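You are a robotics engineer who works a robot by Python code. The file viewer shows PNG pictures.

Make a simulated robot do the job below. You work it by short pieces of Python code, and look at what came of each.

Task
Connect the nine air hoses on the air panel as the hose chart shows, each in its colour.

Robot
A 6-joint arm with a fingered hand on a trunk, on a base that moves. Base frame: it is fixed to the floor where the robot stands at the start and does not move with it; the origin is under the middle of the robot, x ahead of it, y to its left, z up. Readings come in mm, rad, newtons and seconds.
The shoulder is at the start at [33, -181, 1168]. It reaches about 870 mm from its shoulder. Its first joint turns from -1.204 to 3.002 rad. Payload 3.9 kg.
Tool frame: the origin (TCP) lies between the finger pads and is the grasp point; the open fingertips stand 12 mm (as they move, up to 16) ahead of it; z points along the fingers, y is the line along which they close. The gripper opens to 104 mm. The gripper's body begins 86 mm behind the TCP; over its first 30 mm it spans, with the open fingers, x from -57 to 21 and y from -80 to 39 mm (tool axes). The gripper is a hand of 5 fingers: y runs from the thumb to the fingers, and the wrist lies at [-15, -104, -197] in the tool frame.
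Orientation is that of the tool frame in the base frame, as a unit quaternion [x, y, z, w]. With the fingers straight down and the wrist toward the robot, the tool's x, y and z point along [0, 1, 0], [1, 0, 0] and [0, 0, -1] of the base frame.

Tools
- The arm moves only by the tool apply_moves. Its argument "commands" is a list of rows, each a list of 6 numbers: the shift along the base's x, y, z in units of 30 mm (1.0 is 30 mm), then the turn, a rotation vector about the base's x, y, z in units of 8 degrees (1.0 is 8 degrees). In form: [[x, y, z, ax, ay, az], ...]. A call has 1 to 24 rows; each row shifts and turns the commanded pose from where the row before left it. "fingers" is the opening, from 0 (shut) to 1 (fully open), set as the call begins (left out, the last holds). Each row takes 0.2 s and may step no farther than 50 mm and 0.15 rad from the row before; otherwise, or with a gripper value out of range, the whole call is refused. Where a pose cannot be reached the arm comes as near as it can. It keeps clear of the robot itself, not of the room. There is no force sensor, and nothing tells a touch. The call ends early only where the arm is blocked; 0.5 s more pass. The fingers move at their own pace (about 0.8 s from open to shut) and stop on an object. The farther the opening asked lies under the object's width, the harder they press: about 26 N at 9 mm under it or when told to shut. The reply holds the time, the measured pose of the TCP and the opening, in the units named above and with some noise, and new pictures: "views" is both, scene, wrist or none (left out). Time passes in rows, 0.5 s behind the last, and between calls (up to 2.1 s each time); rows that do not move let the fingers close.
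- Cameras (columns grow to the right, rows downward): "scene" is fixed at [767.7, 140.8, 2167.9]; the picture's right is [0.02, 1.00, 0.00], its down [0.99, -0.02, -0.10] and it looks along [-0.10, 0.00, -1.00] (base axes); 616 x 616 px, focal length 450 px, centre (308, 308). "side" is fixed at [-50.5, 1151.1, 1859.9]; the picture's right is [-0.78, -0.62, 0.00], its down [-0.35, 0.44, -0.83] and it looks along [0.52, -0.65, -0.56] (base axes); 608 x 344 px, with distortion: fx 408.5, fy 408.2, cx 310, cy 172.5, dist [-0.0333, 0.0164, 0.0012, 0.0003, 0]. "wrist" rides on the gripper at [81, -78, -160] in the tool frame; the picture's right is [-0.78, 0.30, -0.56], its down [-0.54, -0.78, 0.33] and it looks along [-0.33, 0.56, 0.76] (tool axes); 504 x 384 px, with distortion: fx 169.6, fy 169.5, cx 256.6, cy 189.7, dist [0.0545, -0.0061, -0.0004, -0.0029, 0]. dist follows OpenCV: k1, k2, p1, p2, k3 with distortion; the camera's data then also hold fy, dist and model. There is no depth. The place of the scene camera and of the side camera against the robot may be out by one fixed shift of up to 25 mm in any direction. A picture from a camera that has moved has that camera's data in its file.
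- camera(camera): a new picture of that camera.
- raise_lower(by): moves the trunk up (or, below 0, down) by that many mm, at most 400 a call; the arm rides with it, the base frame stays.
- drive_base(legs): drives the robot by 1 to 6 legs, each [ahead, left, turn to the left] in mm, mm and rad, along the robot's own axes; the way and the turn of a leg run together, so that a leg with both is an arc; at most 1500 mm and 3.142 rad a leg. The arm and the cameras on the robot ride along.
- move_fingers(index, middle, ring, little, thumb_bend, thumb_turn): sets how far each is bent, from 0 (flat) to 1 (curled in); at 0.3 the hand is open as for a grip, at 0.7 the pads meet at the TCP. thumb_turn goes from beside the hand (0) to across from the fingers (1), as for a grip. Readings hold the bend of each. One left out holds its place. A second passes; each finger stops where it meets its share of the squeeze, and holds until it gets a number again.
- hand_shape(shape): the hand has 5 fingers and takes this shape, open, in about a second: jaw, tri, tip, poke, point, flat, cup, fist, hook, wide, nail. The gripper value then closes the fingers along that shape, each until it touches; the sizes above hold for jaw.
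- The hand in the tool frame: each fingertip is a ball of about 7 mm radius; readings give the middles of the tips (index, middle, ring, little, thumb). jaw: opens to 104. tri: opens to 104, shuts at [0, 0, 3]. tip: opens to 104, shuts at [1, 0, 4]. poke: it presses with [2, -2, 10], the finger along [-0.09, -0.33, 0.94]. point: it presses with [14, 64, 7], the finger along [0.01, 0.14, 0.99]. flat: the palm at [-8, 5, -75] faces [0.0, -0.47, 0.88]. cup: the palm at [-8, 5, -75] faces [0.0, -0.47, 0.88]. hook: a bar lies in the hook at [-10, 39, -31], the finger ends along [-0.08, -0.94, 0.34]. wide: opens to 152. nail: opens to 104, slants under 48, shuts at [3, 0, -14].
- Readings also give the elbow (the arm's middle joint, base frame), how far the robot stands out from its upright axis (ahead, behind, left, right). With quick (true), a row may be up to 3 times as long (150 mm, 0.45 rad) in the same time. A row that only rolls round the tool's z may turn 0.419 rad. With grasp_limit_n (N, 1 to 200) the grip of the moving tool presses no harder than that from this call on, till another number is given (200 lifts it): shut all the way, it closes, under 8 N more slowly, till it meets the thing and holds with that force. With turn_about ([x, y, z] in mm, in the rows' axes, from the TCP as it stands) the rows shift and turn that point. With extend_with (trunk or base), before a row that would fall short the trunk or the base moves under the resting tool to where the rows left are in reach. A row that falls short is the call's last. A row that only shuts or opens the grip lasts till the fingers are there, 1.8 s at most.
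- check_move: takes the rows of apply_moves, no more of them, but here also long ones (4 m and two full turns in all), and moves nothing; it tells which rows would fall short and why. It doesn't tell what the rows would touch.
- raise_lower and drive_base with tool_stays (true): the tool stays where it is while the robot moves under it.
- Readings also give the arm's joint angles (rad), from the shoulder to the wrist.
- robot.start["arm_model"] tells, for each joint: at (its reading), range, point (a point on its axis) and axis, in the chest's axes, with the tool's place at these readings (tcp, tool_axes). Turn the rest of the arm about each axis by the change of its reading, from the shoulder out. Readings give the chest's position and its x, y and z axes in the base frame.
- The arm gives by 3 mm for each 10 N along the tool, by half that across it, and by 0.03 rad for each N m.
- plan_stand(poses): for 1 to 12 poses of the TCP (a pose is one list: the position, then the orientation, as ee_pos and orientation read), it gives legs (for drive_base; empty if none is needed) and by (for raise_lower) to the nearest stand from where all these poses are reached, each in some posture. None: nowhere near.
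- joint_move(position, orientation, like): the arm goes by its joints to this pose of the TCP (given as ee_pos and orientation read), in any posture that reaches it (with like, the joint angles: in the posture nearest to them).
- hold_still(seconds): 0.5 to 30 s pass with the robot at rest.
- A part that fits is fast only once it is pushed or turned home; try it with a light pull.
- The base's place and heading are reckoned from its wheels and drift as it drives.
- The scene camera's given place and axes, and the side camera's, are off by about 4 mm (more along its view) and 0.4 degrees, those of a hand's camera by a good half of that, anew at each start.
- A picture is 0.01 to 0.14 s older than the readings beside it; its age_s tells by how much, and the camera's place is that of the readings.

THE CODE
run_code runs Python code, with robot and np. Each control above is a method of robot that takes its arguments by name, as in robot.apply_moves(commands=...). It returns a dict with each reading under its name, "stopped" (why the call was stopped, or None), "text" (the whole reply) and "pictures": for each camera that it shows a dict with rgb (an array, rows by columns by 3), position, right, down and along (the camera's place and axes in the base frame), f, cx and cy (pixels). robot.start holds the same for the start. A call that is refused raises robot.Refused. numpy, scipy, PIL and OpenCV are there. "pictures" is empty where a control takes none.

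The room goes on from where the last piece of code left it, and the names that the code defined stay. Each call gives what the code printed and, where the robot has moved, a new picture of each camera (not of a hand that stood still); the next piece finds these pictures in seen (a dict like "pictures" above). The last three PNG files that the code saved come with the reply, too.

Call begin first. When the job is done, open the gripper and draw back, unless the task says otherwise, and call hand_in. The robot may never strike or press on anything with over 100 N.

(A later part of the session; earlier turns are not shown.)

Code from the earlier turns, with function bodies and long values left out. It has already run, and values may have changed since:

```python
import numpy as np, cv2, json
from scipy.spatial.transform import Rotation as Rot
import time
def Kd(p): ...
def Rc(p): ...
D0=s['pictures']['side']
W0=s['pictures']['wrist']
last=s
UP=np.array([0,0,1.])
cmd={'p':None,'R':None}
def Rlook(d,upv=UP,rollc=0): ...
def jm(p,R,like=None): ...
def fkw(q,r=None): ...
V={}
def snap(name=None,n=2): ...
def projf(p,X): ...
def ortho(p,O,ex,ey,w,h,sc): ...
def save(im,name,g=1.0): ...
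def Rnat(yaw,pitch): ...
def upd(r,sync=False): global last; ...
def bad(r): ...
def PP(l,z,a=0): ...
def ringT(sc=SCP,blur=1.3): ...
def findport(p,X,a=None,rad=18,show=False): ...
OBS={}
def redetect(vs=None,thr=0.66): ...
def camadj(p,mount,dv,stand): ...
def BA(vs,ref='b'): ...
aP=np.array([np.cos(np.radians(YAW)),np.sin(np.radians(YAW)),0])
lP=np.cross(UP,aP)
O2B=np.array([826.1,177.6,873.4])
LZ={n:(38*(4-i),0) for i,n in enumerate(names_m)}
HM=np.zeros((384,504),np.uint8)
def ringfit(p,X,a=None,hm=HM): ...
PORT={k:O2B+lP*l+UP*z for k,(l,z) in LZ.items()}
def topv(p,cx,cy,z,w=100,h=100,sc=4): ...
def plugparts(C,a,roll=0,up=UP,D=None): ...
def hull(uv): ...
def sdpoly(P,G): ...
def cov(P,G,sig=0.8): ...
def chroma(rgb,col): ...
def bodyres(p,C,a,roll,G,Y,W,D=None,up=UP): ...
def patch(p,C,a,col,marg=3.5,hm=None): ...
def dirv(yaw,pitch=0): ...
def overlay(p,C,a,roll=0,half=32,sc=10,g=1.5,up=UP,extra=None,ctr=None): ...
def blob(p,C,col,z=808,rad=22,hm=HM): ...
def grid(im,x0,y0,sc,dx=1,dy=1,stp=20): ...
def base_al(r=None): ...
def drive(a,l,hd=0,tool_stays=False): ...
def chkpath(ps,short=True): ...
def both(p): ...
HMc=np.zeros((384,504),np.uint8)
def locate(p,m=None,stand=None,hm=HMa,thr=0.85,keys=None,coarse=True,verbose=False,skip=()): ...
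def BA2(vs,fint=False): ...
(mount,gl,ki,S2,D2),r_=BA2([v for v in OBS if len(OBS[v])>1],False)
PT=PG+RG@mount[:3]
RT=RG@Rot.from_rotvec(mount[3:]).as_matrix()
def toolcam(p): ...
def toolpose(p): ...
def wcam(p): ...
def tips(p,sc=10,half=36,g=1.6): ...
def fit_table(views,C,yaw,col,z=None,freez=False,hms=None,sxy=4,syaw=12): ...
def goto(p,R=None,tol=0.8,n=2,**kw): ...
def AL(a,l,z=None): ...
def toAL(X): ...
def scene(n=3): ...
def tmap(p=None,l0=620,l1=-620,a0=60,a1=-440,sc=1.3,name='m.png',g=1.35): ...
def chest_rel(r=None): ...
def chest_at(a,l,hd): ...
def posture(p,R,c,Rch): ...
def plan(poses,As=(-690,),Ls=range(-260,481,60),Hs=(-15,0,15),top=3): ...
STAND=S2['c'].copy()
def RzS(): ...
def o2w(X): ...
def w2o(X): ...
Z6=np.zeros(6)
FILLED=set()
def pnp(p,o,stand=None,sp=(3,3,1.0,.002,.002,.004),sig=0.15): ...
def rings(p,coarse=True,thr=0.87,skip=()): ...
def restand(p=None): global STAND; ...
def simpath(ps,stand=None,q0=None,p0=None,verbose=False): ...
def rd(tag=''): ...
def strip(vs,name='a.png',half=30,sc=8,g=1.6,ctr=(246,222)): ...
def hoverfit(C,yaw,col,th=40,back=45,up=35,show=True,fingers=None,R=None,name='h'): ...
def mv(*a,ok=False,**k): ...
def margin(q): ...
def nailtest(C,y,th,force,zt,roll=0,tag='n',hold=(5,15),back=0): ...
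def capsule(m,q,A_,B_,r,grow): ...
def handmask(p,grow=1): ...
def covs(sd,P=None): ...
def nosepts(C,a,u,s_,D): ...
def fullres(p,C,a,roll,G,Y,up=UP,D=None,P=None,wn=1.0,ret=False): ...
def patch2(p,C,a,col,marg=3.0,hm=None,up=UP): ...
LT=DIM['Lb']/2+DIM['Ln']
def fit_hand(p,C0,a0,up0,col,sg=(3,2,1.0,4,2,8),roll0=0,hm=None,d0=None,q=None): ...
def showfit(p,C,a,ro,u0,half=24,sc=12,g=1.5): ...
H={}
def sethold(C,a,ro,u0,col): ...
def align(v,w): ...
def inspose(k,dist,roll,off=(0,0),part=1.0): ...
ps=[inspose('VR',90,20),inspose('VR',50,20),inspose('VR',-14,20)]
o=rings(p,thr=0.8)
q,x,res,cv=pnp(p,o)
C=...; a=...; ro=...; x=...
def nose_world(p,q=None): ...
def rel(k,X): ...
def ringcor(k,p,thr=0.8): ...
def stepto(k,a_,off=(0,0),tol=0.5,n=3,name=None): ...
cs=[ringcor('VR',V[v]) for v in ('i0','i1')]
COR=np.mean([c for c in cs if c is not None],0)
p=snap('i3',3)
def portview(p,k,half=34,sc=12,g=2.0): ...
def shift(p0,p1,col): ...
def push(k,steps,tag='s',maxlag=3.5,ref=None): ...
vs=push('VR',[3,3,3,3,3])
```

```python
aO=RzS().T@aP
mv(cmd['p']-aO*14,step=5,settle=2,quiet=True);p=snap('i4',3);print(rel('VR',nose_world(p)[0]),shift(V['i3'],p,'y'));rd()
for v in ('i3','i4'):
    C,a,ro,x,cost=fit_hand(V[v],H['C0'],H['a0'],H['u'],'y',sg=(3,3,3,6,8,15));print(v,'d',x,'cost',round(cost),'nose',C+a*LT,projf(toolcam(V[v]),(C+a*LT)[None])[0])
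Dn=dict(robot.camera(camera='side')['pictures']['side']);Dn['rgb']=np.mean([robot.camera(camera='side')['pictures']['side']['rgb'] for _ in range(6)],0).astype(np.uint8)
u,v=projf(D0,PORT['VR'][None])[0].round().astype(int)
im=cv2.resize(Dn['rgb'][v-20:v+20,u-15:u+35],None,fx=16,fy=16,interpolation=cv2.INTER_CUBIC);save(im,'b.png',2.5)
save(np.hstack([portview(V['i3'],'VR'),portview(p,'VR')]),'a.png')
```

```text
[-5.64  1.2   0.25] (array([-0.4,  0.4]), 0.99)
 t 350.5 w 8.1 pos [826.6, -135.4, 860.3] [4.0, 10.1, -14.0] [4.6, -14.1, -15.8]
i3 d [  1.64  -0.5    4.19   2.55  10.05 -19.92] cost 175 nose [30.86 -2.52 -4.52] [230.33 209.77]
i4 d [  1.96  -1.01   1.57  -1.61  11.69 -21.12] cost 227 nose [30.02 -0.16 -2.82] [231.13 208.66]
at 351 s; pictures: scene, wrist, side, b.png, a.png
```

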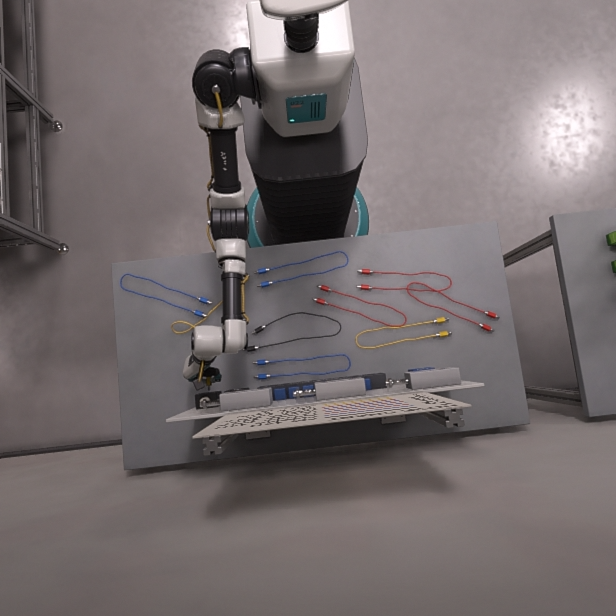

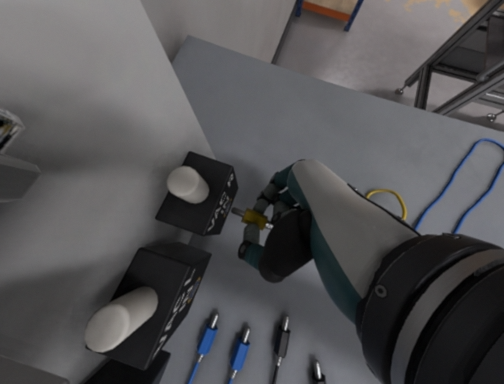

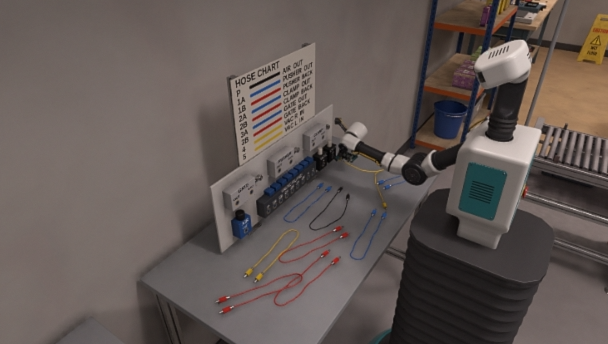

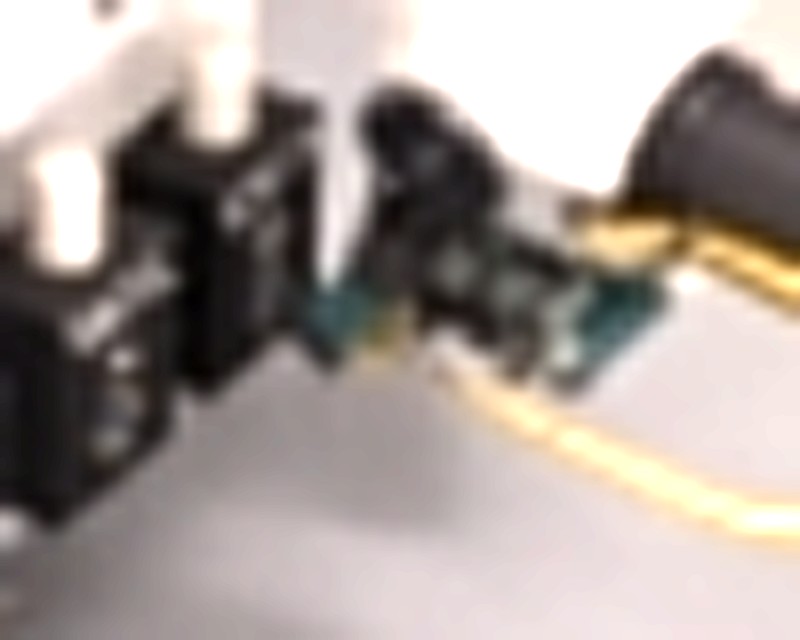

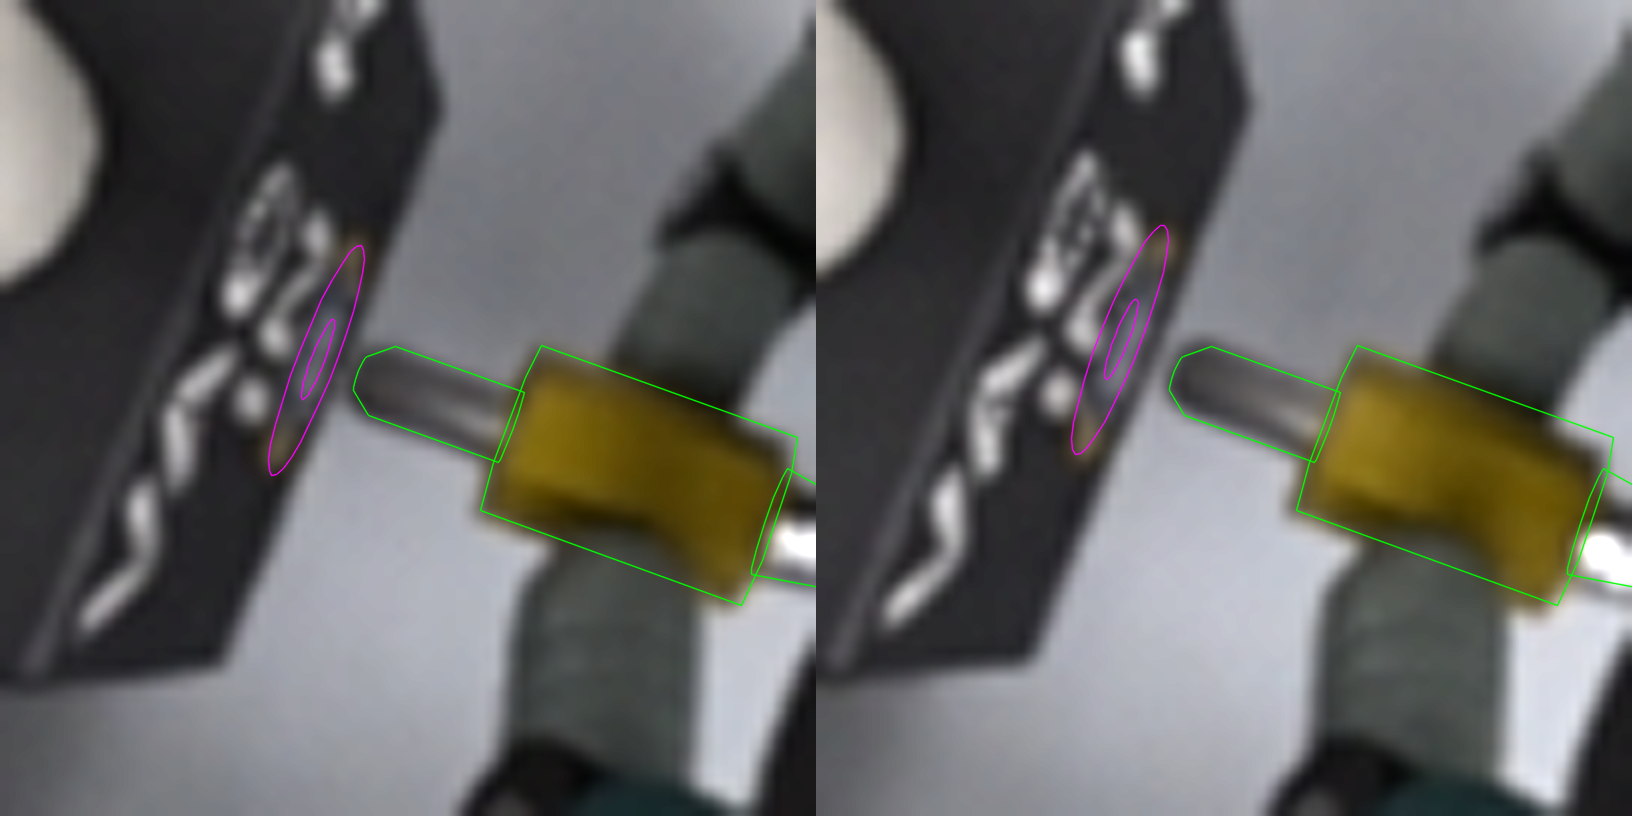

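```python
MS=3.0;ML0,MZ1=345.,200.;MW,MHh=700,235
acc=np.zeros((int(MHh*MS),int(MW*MS),3));wt=np.zeros(acc.shape[:2])
gx,gy=np.meshgrid(np.arange(acc.shape[1])/MS,np.arange(acc.shape[0])/MS);XW=O2B+(ML0-gx)[...,None]*lP+(MZ1-gy)[...,None]*UP
for v in [v for v in OBS if len(OBS[v])>=4]:
    q,x,res,cv=pnp(V[v],OBS[v],stand=S2[v[0]],sp=(2,2,2,.004,.004,.004))
    uv=projf(q,XW).astype(np.float32);hm=cv2.dilate(HMc if v[0]=='c' else HM,np.ones((7,7),np.uint8))
    ok=(uv[...,0]>3)&(uv[...,0]<500)&(uv[...,1]>3)&(uv[...,1]<380)&(cv2.remap(hm,uv[...,0],uv[...,1],0)==0)
    J=np.stack([np.gradient(uv,axis=1),np.gradient(uv,axis=0)],-1)*MS;a_=(J**2).sum((-1,-2));d_=np.abs(np.linalg.det(J));smin=np.sqrt(np.maximum(a_/2-np.sqrt(np.maximum(a_*a_/4-d_*d_,0)),0))
    ok=cv2.erode(ok.astype(np.uint8),np.ones((7,7),np.uint8))>0
    w=np.minimum(smin,1.2)**6*ok*np.minimum(cv2.distanceTransform(ok.astype(np.uint8),2,3)/30,1)
    acc+=cv2.remap(V[v]['rgb'],uv[...,0],uv[...,1],cv2.INTER_CUBIC)*w[...,None];wt+=w
MOS=(acc/np.maximum(wt,1e-12)[...,None]).astype(np.float32)
FACES=[(-173,173,-19,47),(252,307,-19,47),(-262,-208,-19,47),(-342,-288,-19,47),(214,326,121,186),(-16,96,121,186),(-246,-134,121,186)]
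im=MOS.copy()
for l0,l1,z0,z1 in FACES: cv2.rectangle(im,(int((ML0-l1)*MS),int((MZ1-z1)*MS)),(int((ML0-l0)*MS),int((MZ1-z0)*MS)),(0,160,0),1)
save(cv2.resize(im,None,fx=0.8,fy=0.8,interpolation=cv2.INTER_AREA),'a.png',1.4)
```

```text
at 351 s; pictures: a.png
```

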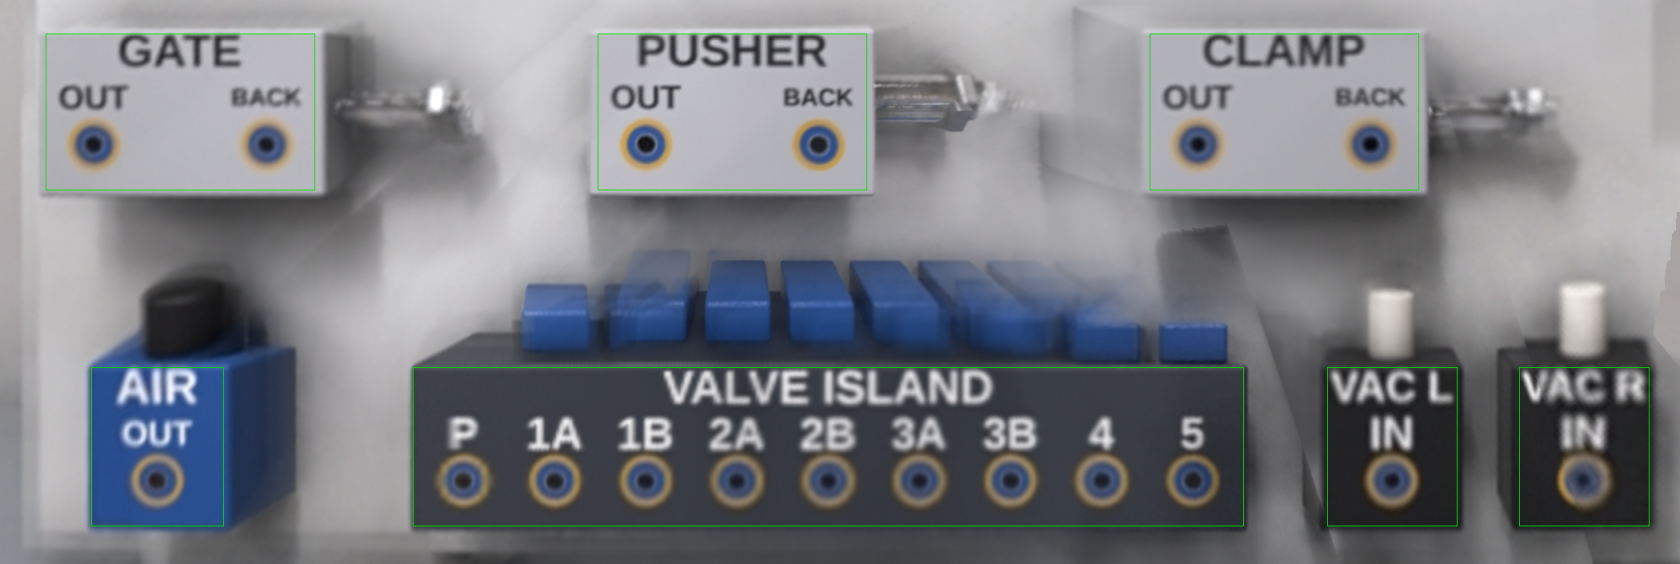

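```python
SS=3
gx,gy=np.meshgrid((np.arange(504*SS)+.5)/SS-.5,(np.arange(384*SS)+.5)/SS-.5);K_,d_=Kd(W0)
NRM=cv2.undistortPointsIter(np.stack([gx,gy],-1).reshape(-1,1,2),K_,d_,None,None,(3,30,1e-9)).reshape(384*SS,504*SS,2).astype(np.float32)
MOS2=np.dstack([MOS@np.array([.3,.59,.11],np.float32),MOS[...,0]-MOS[...,2]]).astype(np.float32)
def planeLZ(q,n):
    C=Rc(q);o=q['position']-O2B;M=np.array([aP@C,lP@C,UP@C]);da=n[...,0]*M[0,0]+n[...,1]*M[0,1]+M[0,2]
    t=-(o@aP)/np.where(da>1e-3,da,1e-3)
    return o@lP+t*(n[...,0]*M[1,0]+n[...,1]*M[1,1]+M[1,2]),o[2]+t*(n[...,0]*M[2,0]+n[...,1]*M[2,1]+M[2,2])
def photoloc(p,k,cor=None,span=150,sp=(3,3,0.8,.0015,.0015,.002),dbg=False,maskplug=True):
    w=camadj(wcam(p),Z6,Z6,STAND);cor=COR if cor is None else cor;w['position']=w['position']+cor;t=o2w(toolpose(p)[0])+cor;sp=np.array(sp)
    def cam(d):
        x=d*sp;Rr=Rot.from_rotvec(x[3:]).as_matrix();q=dict(w);q['position']=t+Rr@(w['position']-t)+x[:3];q['right'],q['down'],q['along']=(Rr@Rc(w)).T;return q
    hm=handmask(p,2)
    if maskplug and 'N' in H:
        tc=toolcam(p);capsule(hm,tc,H['N']-H['a']*2,H['N']-H['a']*14,3.3,1.5);capsule(hm,tc,H['N']-H['a']*19,H['N']-H['a']*45,8,2)
    lk,zk=LZ[k];d=np.zeros(6);I=p['rgb'].astype(np.float32);I2=np.dstack([I@np.array([.3,.59,.11],np.float32),I[...,0]-I[...,2]])
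    for sig in (1.6,0.5,0.0):
        q=cam(d);L,Zz=planeLZ(q,NRM[1::SS,1::SS]);lab=np.zeros((384,504),int)
        for i,(l0,l1,z0,z1) in enumerate(FACES):
            if abs((z0+z1)/2-zk)>100 and (q['position']-O2B)@aP>-110: continue
            m=(L>max(l0,lk-span))&(L<min(l1,lk+span))&(Zz>z0)&(Zz<z1)
            lab[cv2.erode(m.astype(np.uint8),np.ones((3,3),np.uint8))>0]=i+1
        occ=hm.copy()
        for kk in FILLED:
            if kk!=k: capsule(occ,q,PORT[kk]-aP*5,PORT[kk]-aP*60,8.5,2)
        lab[occ>0]=0;lab[:3]=0;lab[-3:]=0;lab[:,:3]=0;lab[:,-3:]=0
        if (lab>0).sum()<40: return None
        jj,ii=np.nonzero(lab);y0,y1,x0,x1=max(jj.min()-6,0),min(jj.max()+7,384),max(ii.min()-6,0),min(ii.max()+7,504)
        n=NRM[y0*SS:y1*SS,x0*SS:x1*SS];lb=lab[y0:y1,x0:x1];ids=[i for i in np.unique(lb) if i and (lb==i).sum()>25]
        m=(lb>0).astype(np.float32)[...,None]
        def sm(A): return cv2.GaussianBlur(A*m,(0,0),sig)/(cv2.GaussianBlur(m,(0,0),sig)[...,None]+1e-3) if sig else A
        Y=sm(I2[y0:y1,x0:x1])
        def rend(d):
            L,Zz=planeLZ(cam(d),n);A_=cv2.remap(MOS2,((ML0-L)*MS).astype(np.float32),((MZ1-Zz)*MS).astype(np.float32),cv2.INTER_LINEAR)
            A_=np.dstack([cv2.GaussianBlur(A_[...,0],(0,0),0.35*SS),cv2.GaussianBlur(A_[...,1],(0,0),0.9*SS)])
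            return sm(cv2.resize(A_,(x1-x0,y1-y0),interpolation=cv2.INTER_AREA))
        def res(d,co=None):
            A_=rend(d);out=[];cs=[]
            for j,(i,ch) in enumerate([(i,ch) for i in ids for ch in (0,1)]):
                s_=lb==i;x=A_[s_,ch].astype(float);y=Y[s_,ch]
                if co is None:
                    B_=np.c_[x,np.ones(len(x))];wq=np.ones(len(x))
                    for _ in range(3):
                        c_=np.linalg.lstsq(B_*wq[:,None],y*wq,rcond=None)[0];c_[0]=max(c_[0],0.25);c_[1]=np.average(y-c_[0]*x,weights=wq**2);wq=1/np.sqrt(1+((B_@c_-y)/8)**2)
                    cs.append(c_)
                else: c_=co[j]
                out.append((c_[0]*x+c_[1]-y)/(8 if ch==0 else 6))
            return np.concatenate(out),(cs if co is None else co)
        for it in range(5):
            r0,co=res(d);J=np.stack([(res(d+e,co)[0]-res(d-e,co)[0])/(2*e.sum()) for e in np.eye(6)*np.array([.15,.15,.5,1,1,1])[:,None]],1)
            wq=0.15/(1+r0**2);Hs=J.T@(J*wq[:,None])+np.eye(6);stp=-np.linalg.solve(Hs,J.T@(wq*r0)+d);d=d+stp
            if np.abs(stp*sp)[:3].max()<0.03: break
    q=cam(d);sd=np.sqrt(np.diag(np.linalg.inv(Hs)))*sp
    if dbg:
        A_=rend(d);save(cv2.resize(np.hstack([A_[...,0]*(lb>0),Y[...,0]*(lb>0)]),None,fx=4,fy=4,interpolation=cv2.INTER_CUBIC),'dbg.png',1.5)
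    return q,d*sp,sd,float(np.sqrt(np.mean(r0**2))),int((lb>0).sum())
t0=time.time()
for v in ('i0','i1','i2','i3','s0','s1','s2','s3','i4'):
    q,x,sd,rms,n=photoloc(V[v],'VR',dbg=v=='i4');print(v,'nose',rel('VR',nose_world(V[v],q)[0]),'readings',rel('VR',nose_world(V[v])[0]),'sd',sd[:3],round(rms,2),n)
print(time.time()-t0)
```

```text
i0 nose [-92.88   0.65   0.69] readings [-93.22   0.67   0.45] sd [0.11 0.09 0.16] 1.49 7543
i1 nose [-52.22   0.19   0.28] readings [-52.25   0.17   0.69] sd [0.09 0.07 0.16] 1.18 4574
i2 nose [-25.14   0.58  -0.29] readings [-24.23   0.28  -0.47] sd [0.08 0.08 0.19] 0.98 2780
i3 nose [-4.27  0.68  0.06] readings [-3.96 -0.08  0.29] sd [0.09 0.14 0.32] 0.7 1397
s0 nose [-1.16  0.65 -0.23] readings [-0.91  0.49 -0.28] sd [0.09 0.16 0.36] 0.69 1181
s1 nose [ 0.89  0.08 -0.49] readings [ 0.58  0.79 -0.43] sd [0.09 0.19 0.4 ] 0.72 1046
s2 nose [ 2.11 -0.72 -1.3 ] readings [ 2.55 -1.17 -1.23] sd [0.1  0.21 0.43] 0.68 976
s3 nose [ 2.95 -1.07 -2.08] readings [ 2.   -1.12 -1.44] sd [0.1  0.22 0.45] 0.64 914
i4 nose [-5.01  0.94  0.14] readings [-5.64  1.2   0.25] sd [0.08 0.13 0.3 ] 0.8 1464
11.623251676559448
at 351 s; pictures: dbg.png
```

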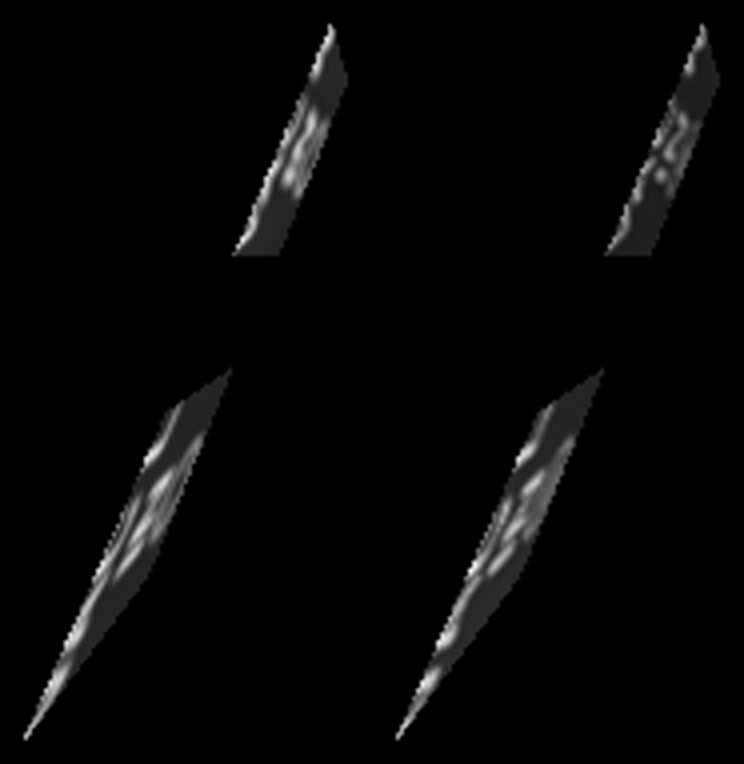

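```python
def where(k,name=None,n=2):
    p=snap(name,n);r=photoloc(p,k)
    if r is None: return rel(k,nose_world(p)[0]),p
    return rel(k,nose_world(p,r[0])[0]),p
def dmove(e,settle=2,step=20): return mv(cmd['p']+RzS().T@(aP*e[0]+lP*e[1]+UP*e[2]),step=step,settle=settle,quiet=True)
def servo(k,tgt,tol=(1.0,0.35,0.45),n=4):
    for i in range(n+1):
        r,p=where(k);e=np.array(tgt)-r
        if (np.abs(e)<tol).all() or i==n: break
        dmove(e*(1 if i==0 else 0.85))
    return r,p
def tap(k,off,deep=3.0):
    r0,p0=servo(k,(-3.5,*off));d=deep-r0[0]
    dmove((d,0,0),step=3,settle=1);r1,p1=where(k);sh,sc=shift(p0,p1,H['col']);depth=r1[0]-1.05*(sh@[0.94,0.34])
    print('tap',off,'from',r0,'to',r1,'shift',sh,'depth',round(depth,1));return depth,d,p1
for off in ((-0.3,-1.6),(-0.3,-3.2),(-0.3,1.6),(-0.3,3.2)):
    depth,d,p1=tap('VR',off)
    if depth>1.4: break
    dmove((-d,0,0),step=5,settle=1)
V['tp']=p1;strip(['tp'],ctr=(240,215),g=2.2,sc=12)
```

```text
tap (-0.3, -1.6) from [-2.67 -0.88 -0.99] to [ 1.23 -1.59 -2.54] shift [1.4 0.4] depth -0.3
tap (-0.3, -3.2) from [-3.5  -1.25 -2.98] to [ 3.22 -0.57 -3.5 ] shift [0.4 0.2] depth 2.8
at 361 s; pictures: scene, wrist, side, a.png
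```

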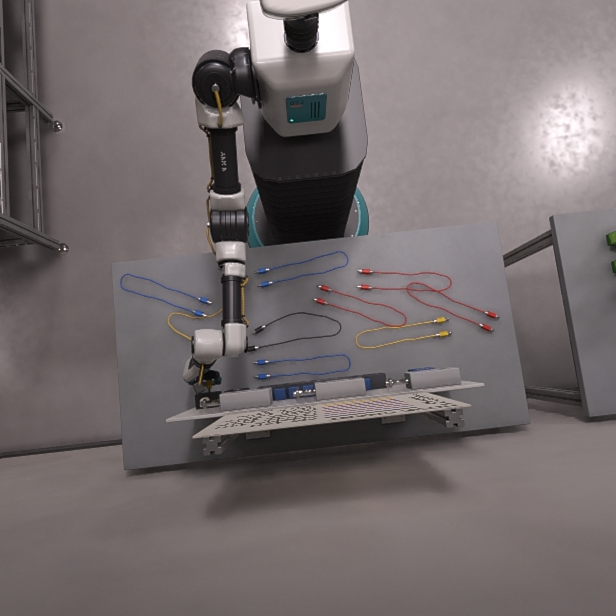

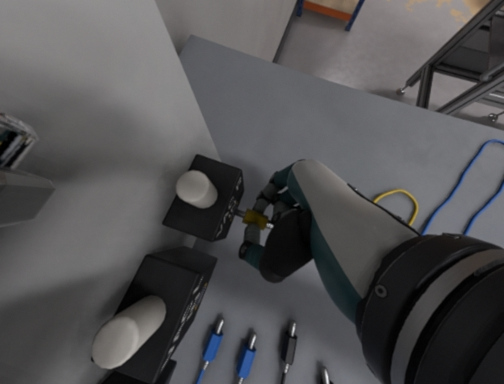

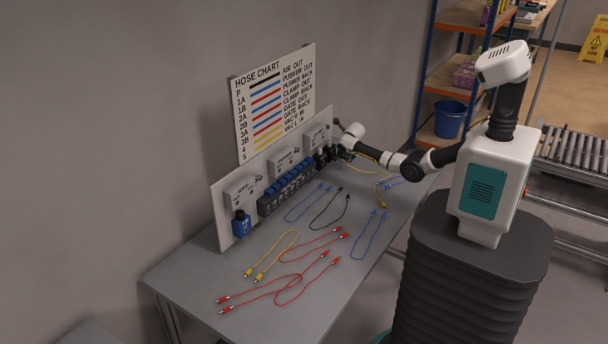

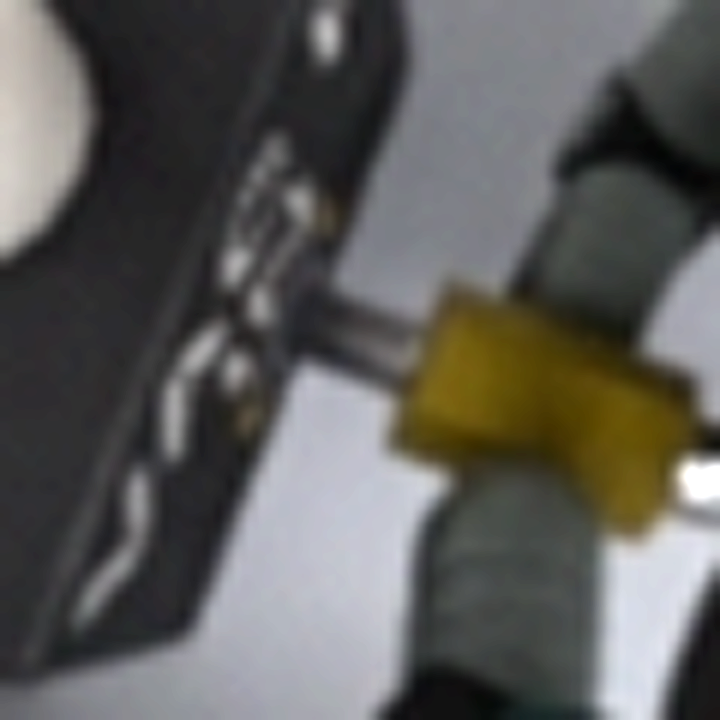

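```python
ref=V['i4'];vs=[];tot=3.2
for i in range(6):
    dmove((3,0,0.3),settle=1);tot+=3;p=snap('s%d'%i);r=rel('VR',nose_world(p)[0]);sh,sc=shift(ref,p,'y');depth=r[0]-1.05*(sh@[0.94,0.34]);vs.append('s%d'%i)
    print('cmd',round(tot,1),'at',r,'shift',sh,sc,'depth',round(depth,1),'w',last['width'])
    if tot-depth>6.5: break
strip(vs,ctr=(244,215),g=2.2)
```

```text
cmd 6.2 at [ 4.53 -0.24 -3.16] shift [1.4 0.2] 0.99 depth 3.1 w 7.8
cmd 9.2 at [ 5.41 -1.43 -3.74] shift [2.  0.6] 0.99 depth 3.2 w 7.9
cmd 12.2 at [ 7.38 -2.35 -4.13] shift [2.8 0.8] 0.99 depth 4.3 w 7.9
at 363 s; pictures: scene, wrist, side, a.png
```

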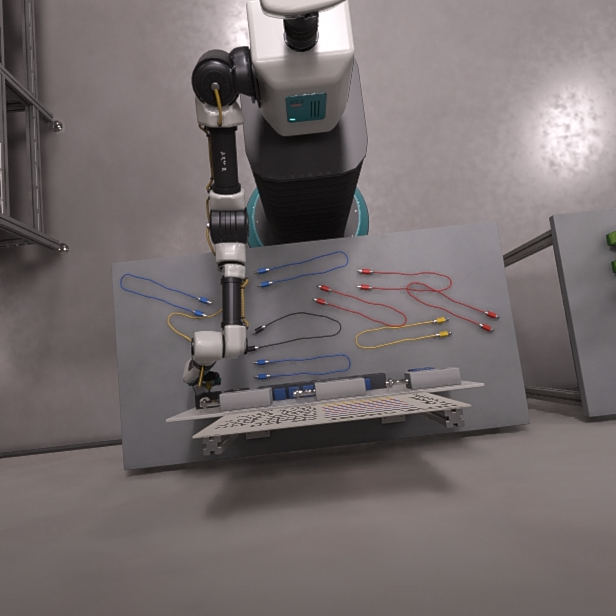

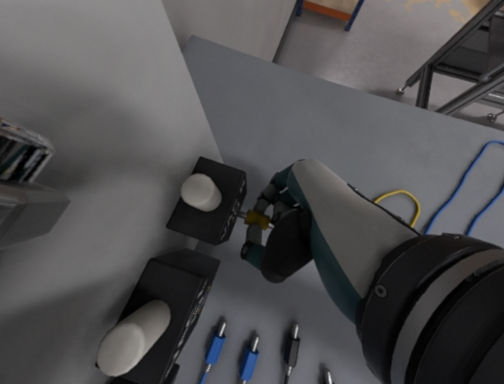

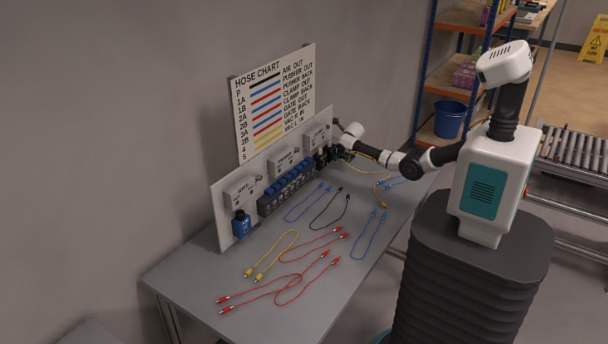

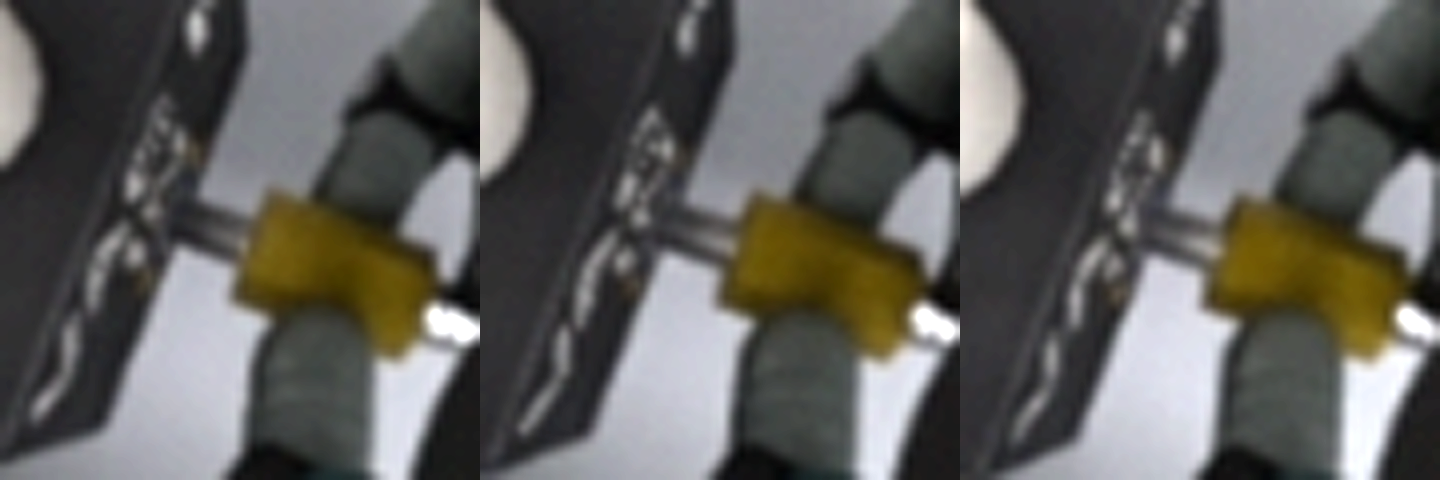

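```python
p=V['s2'];N,ax=nose_world(p);print('axis',np.degrees([ax@lP,ax[2]]),'cam',toAL(o2w(wcam(p)['position'])+COR))
def state(k,ref,name=None,vis=True):
    p=snap(name);r=photoloc(p,k) if vis else None
    N,ax=nose_world(p,r[0]) if r else nose_world(p);rr=rel(k,N);sh,sc=shift(ref,p,H['col']);depth=rr[0]-1.05*(sh@[0.94,0.34])
    print('  at',rr,'axis',np.degrees([ax@lP,ax[2]]).round(1),'shift',sh,sc,'depth',round(depth,1),'w',last['width']);return depth,rr,p
state('VR',ref)
dmove((-5,0,0));state('VR',ref,'s0')
dmove((0,0.8,2.5));state('VR',ref,'s1')
dmove((3,0.3,0.3));state('VR',ref,'s2')
dmove((3,0.3,0.3));state('VR',ref,'s3')
strip(['s0','s1','s2','s3'],ctr=(244,215),g=2.2)
```

```text
axis [-0.18 -0.12] cam [ -16.53 -302.09 1048.53]
  at [ 6.89 -1.63 -4.27] axis [-0.2 -0.1] shift [2.8 1. ] 0.99 depth 3.8 w 7.9
  at [ 5.86 -1.15 -2.97] axis [-0.2  0. ] shift [1.8 0.2] 0.99 depth 4.0 w 7.7
  at [ 6.48 -0.47 -0.7 ] axis [-0.1 -0.1] shift [1.2 0.2] 0.99 depth 5.2 w 7.6
  at [ 8.2  -0.21 -0.61] axis [-0.1 -0.1] shift [1. 0.] 0.99 depth 7.2 w 7.7
  at [ 9.78 -0.72 -0.25] axis [-0.2 -0.2] shift [1.6 0.4] 0.98 depth 8.1 w 7.6
at 366 s; pictures: scene, wrist, side, a.png
```

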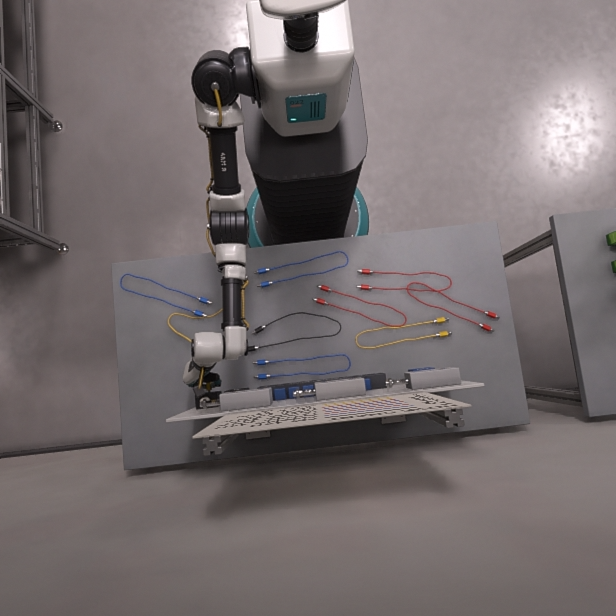

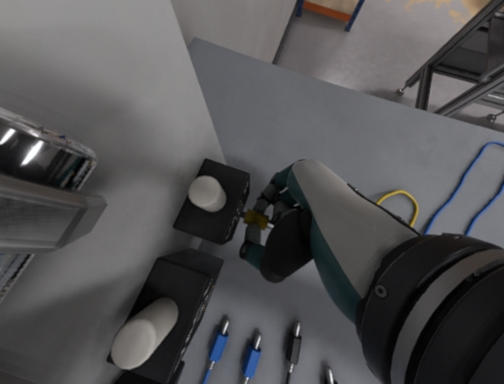

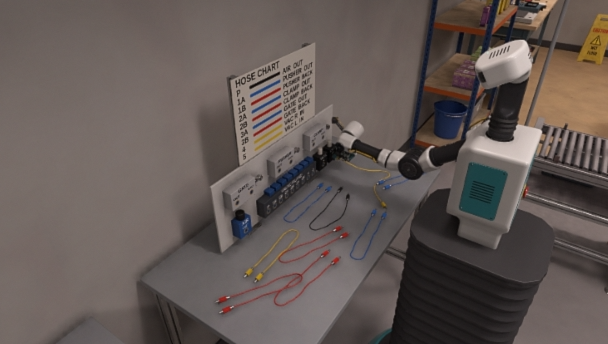

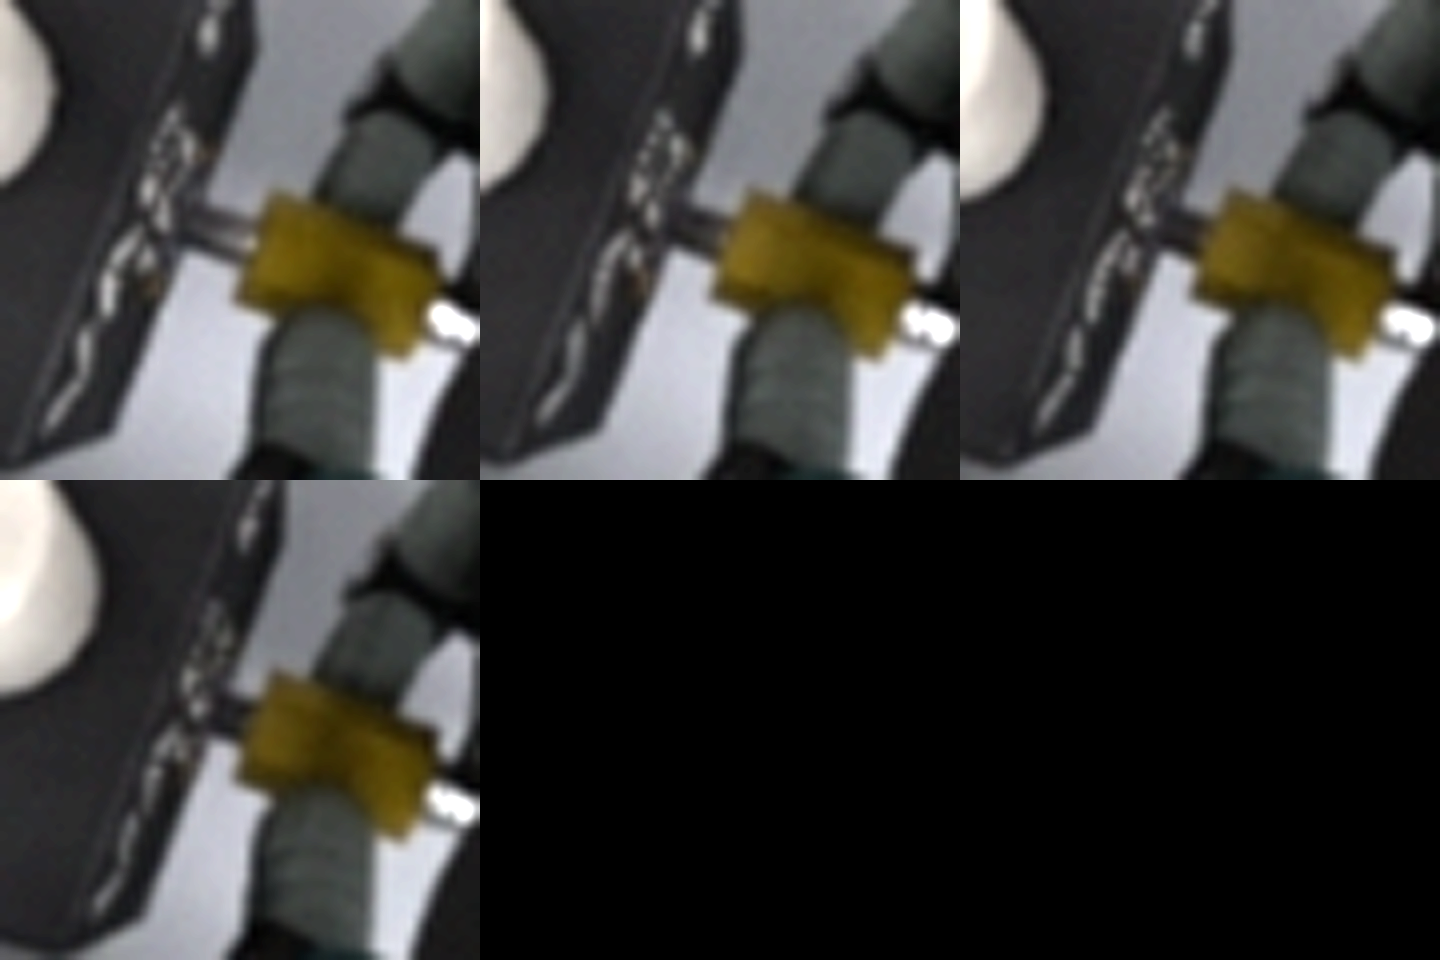

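```python
dmove((0,0.3,1.3));state('VR',ref,'s0')
vs=['s0']
for i in range(1,6):
    dmove((2.5,0.25,0.25));d,rr,p=state('VR',ref,'s%d'%i);vs.append('s%d'%i)
    sh,sc=shift(ref,p,'y')
    if sh[0]>3.4: break
strip(vs,ctr=(246,215),g=2.2)
```

```text
at [10.12 -0.56 -0.17] axis [-0.2 -0.2] shift [1.6 0.4] 0.98 depth 8.4 w 7.6
  at [11.27 -0.88  0.03] axis [-0.3 -0.3] shift [2.  0.4] 0.98 depth 9.2 w 7.6
  at [15.07 -0.35  0.5 ] axis [-0.3 -0.3] shift [1.4 0.2] 0.96 depth 13.6 w 7.7
  at [15.63 -0.57  0.37] axis [-0.3 -0.3] shift [2.  0.6] 0.94 depth 13.4 w 7.9
  at [17.69 -0.1   1.22] axis [-0.3 -0.4] shift [3.  0.8] 0.91 depth 14.4 w 8.1
  at [18.42 -0.61 -0.29] axis [-0.3 -0.4] shift [4.4 1.4] 0.87 depth 13.6 w 8.2
at 370 s; pictures: scene, wrist, side, a.png
```

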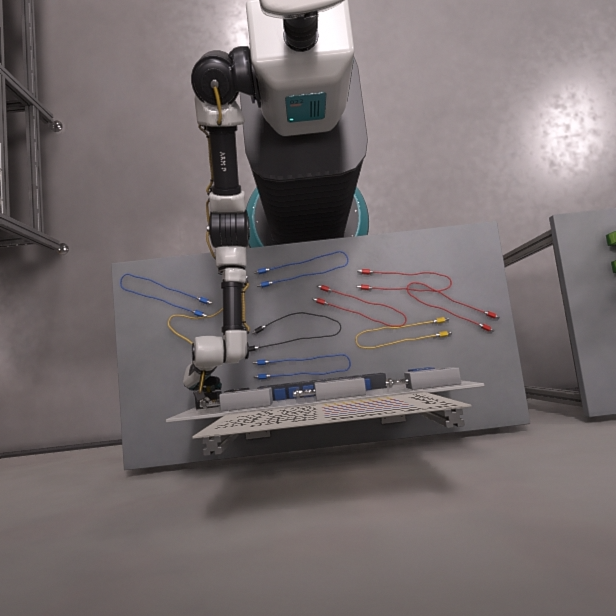

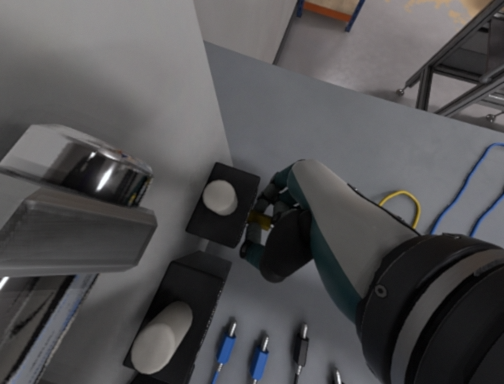

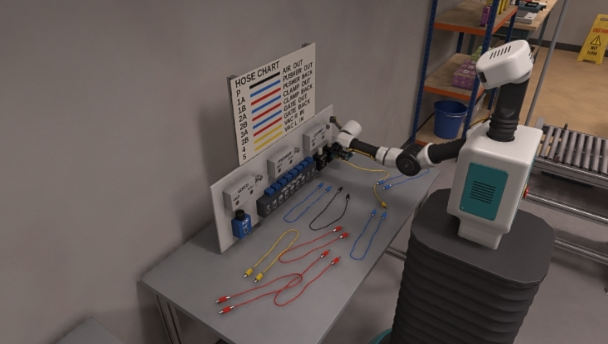

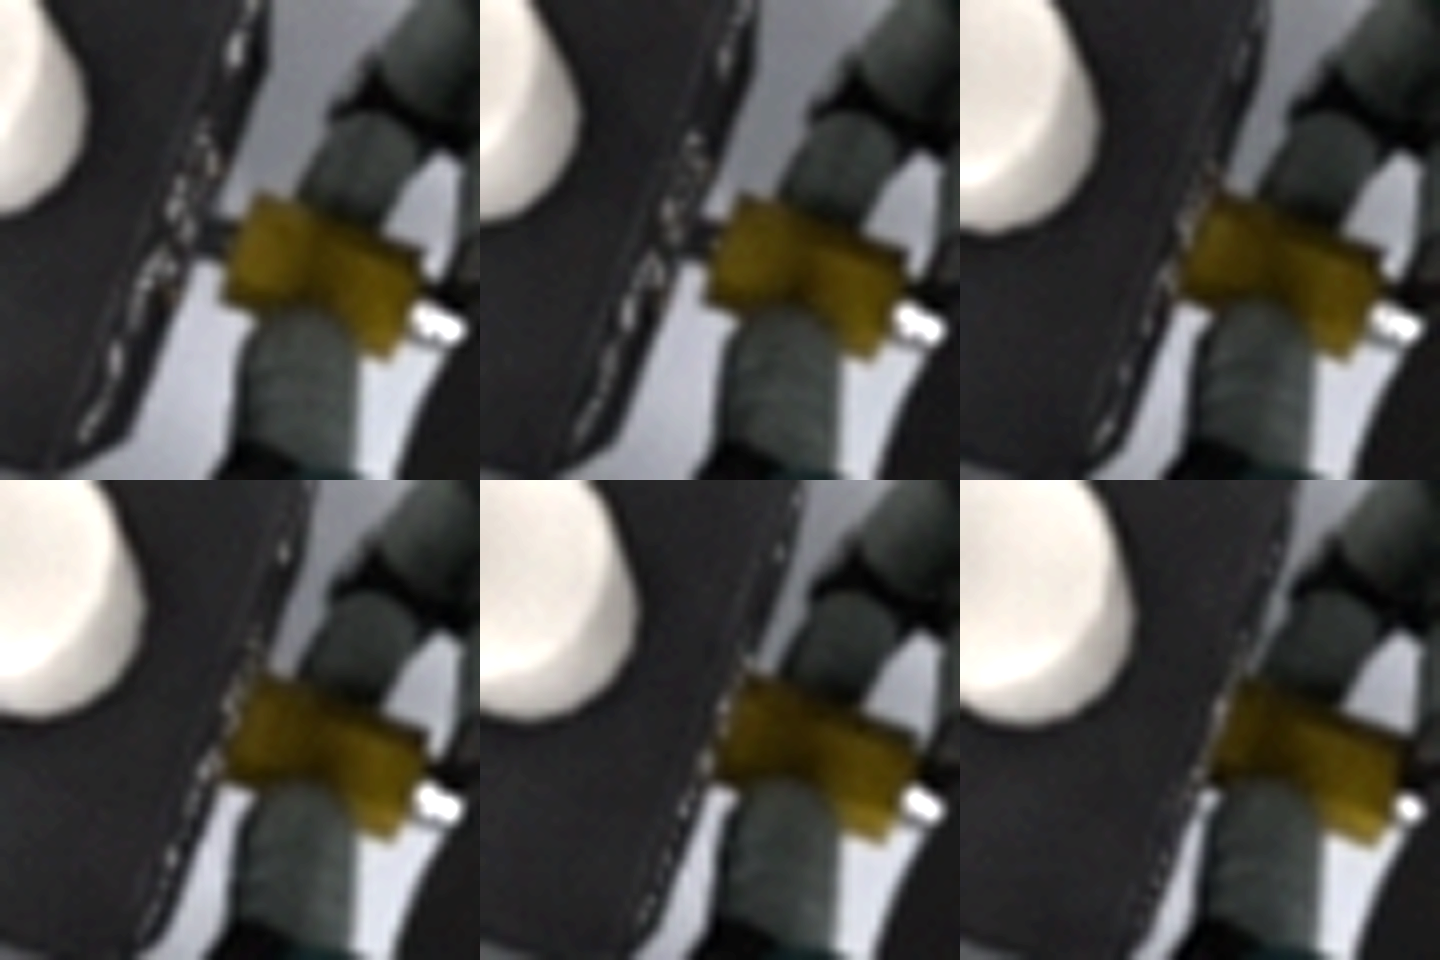

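```python
vs=[]
for i,d in enumerate((-4,-3,-2.5,-2)):
    dmove((d,-0.15*abs(d),-0.15*abs(d)));state('VR',ref,'s%d'%i);vs.append('s%d'%i)
strip(vs,ctr=(246,215),g=2.2)
```

```text
at [18.39  0.1   0.33] axis [-0.2 -0.2] shift [4.  1.2] 0.88 depth 14.0 w 7.9
  at [17.52  0.02  0.74] axis [-0.1 -0. ] shift [3.4 1. ] 0.89 depth 13.8 w 7.8
  at [16.51 -0.18  1.7 ] axis [-0.1  0.1] shift [2.6 0.6] 0.9 depth 13.7 w 7.8
  at [ 8.81 -1.91 -3.97] axis [-1.3 -0.8] shift [-2.4 -0.6] 0.98 depth 11.4 w 7.2
at 373 s; pictures: scene, wrist, side, a.png
```

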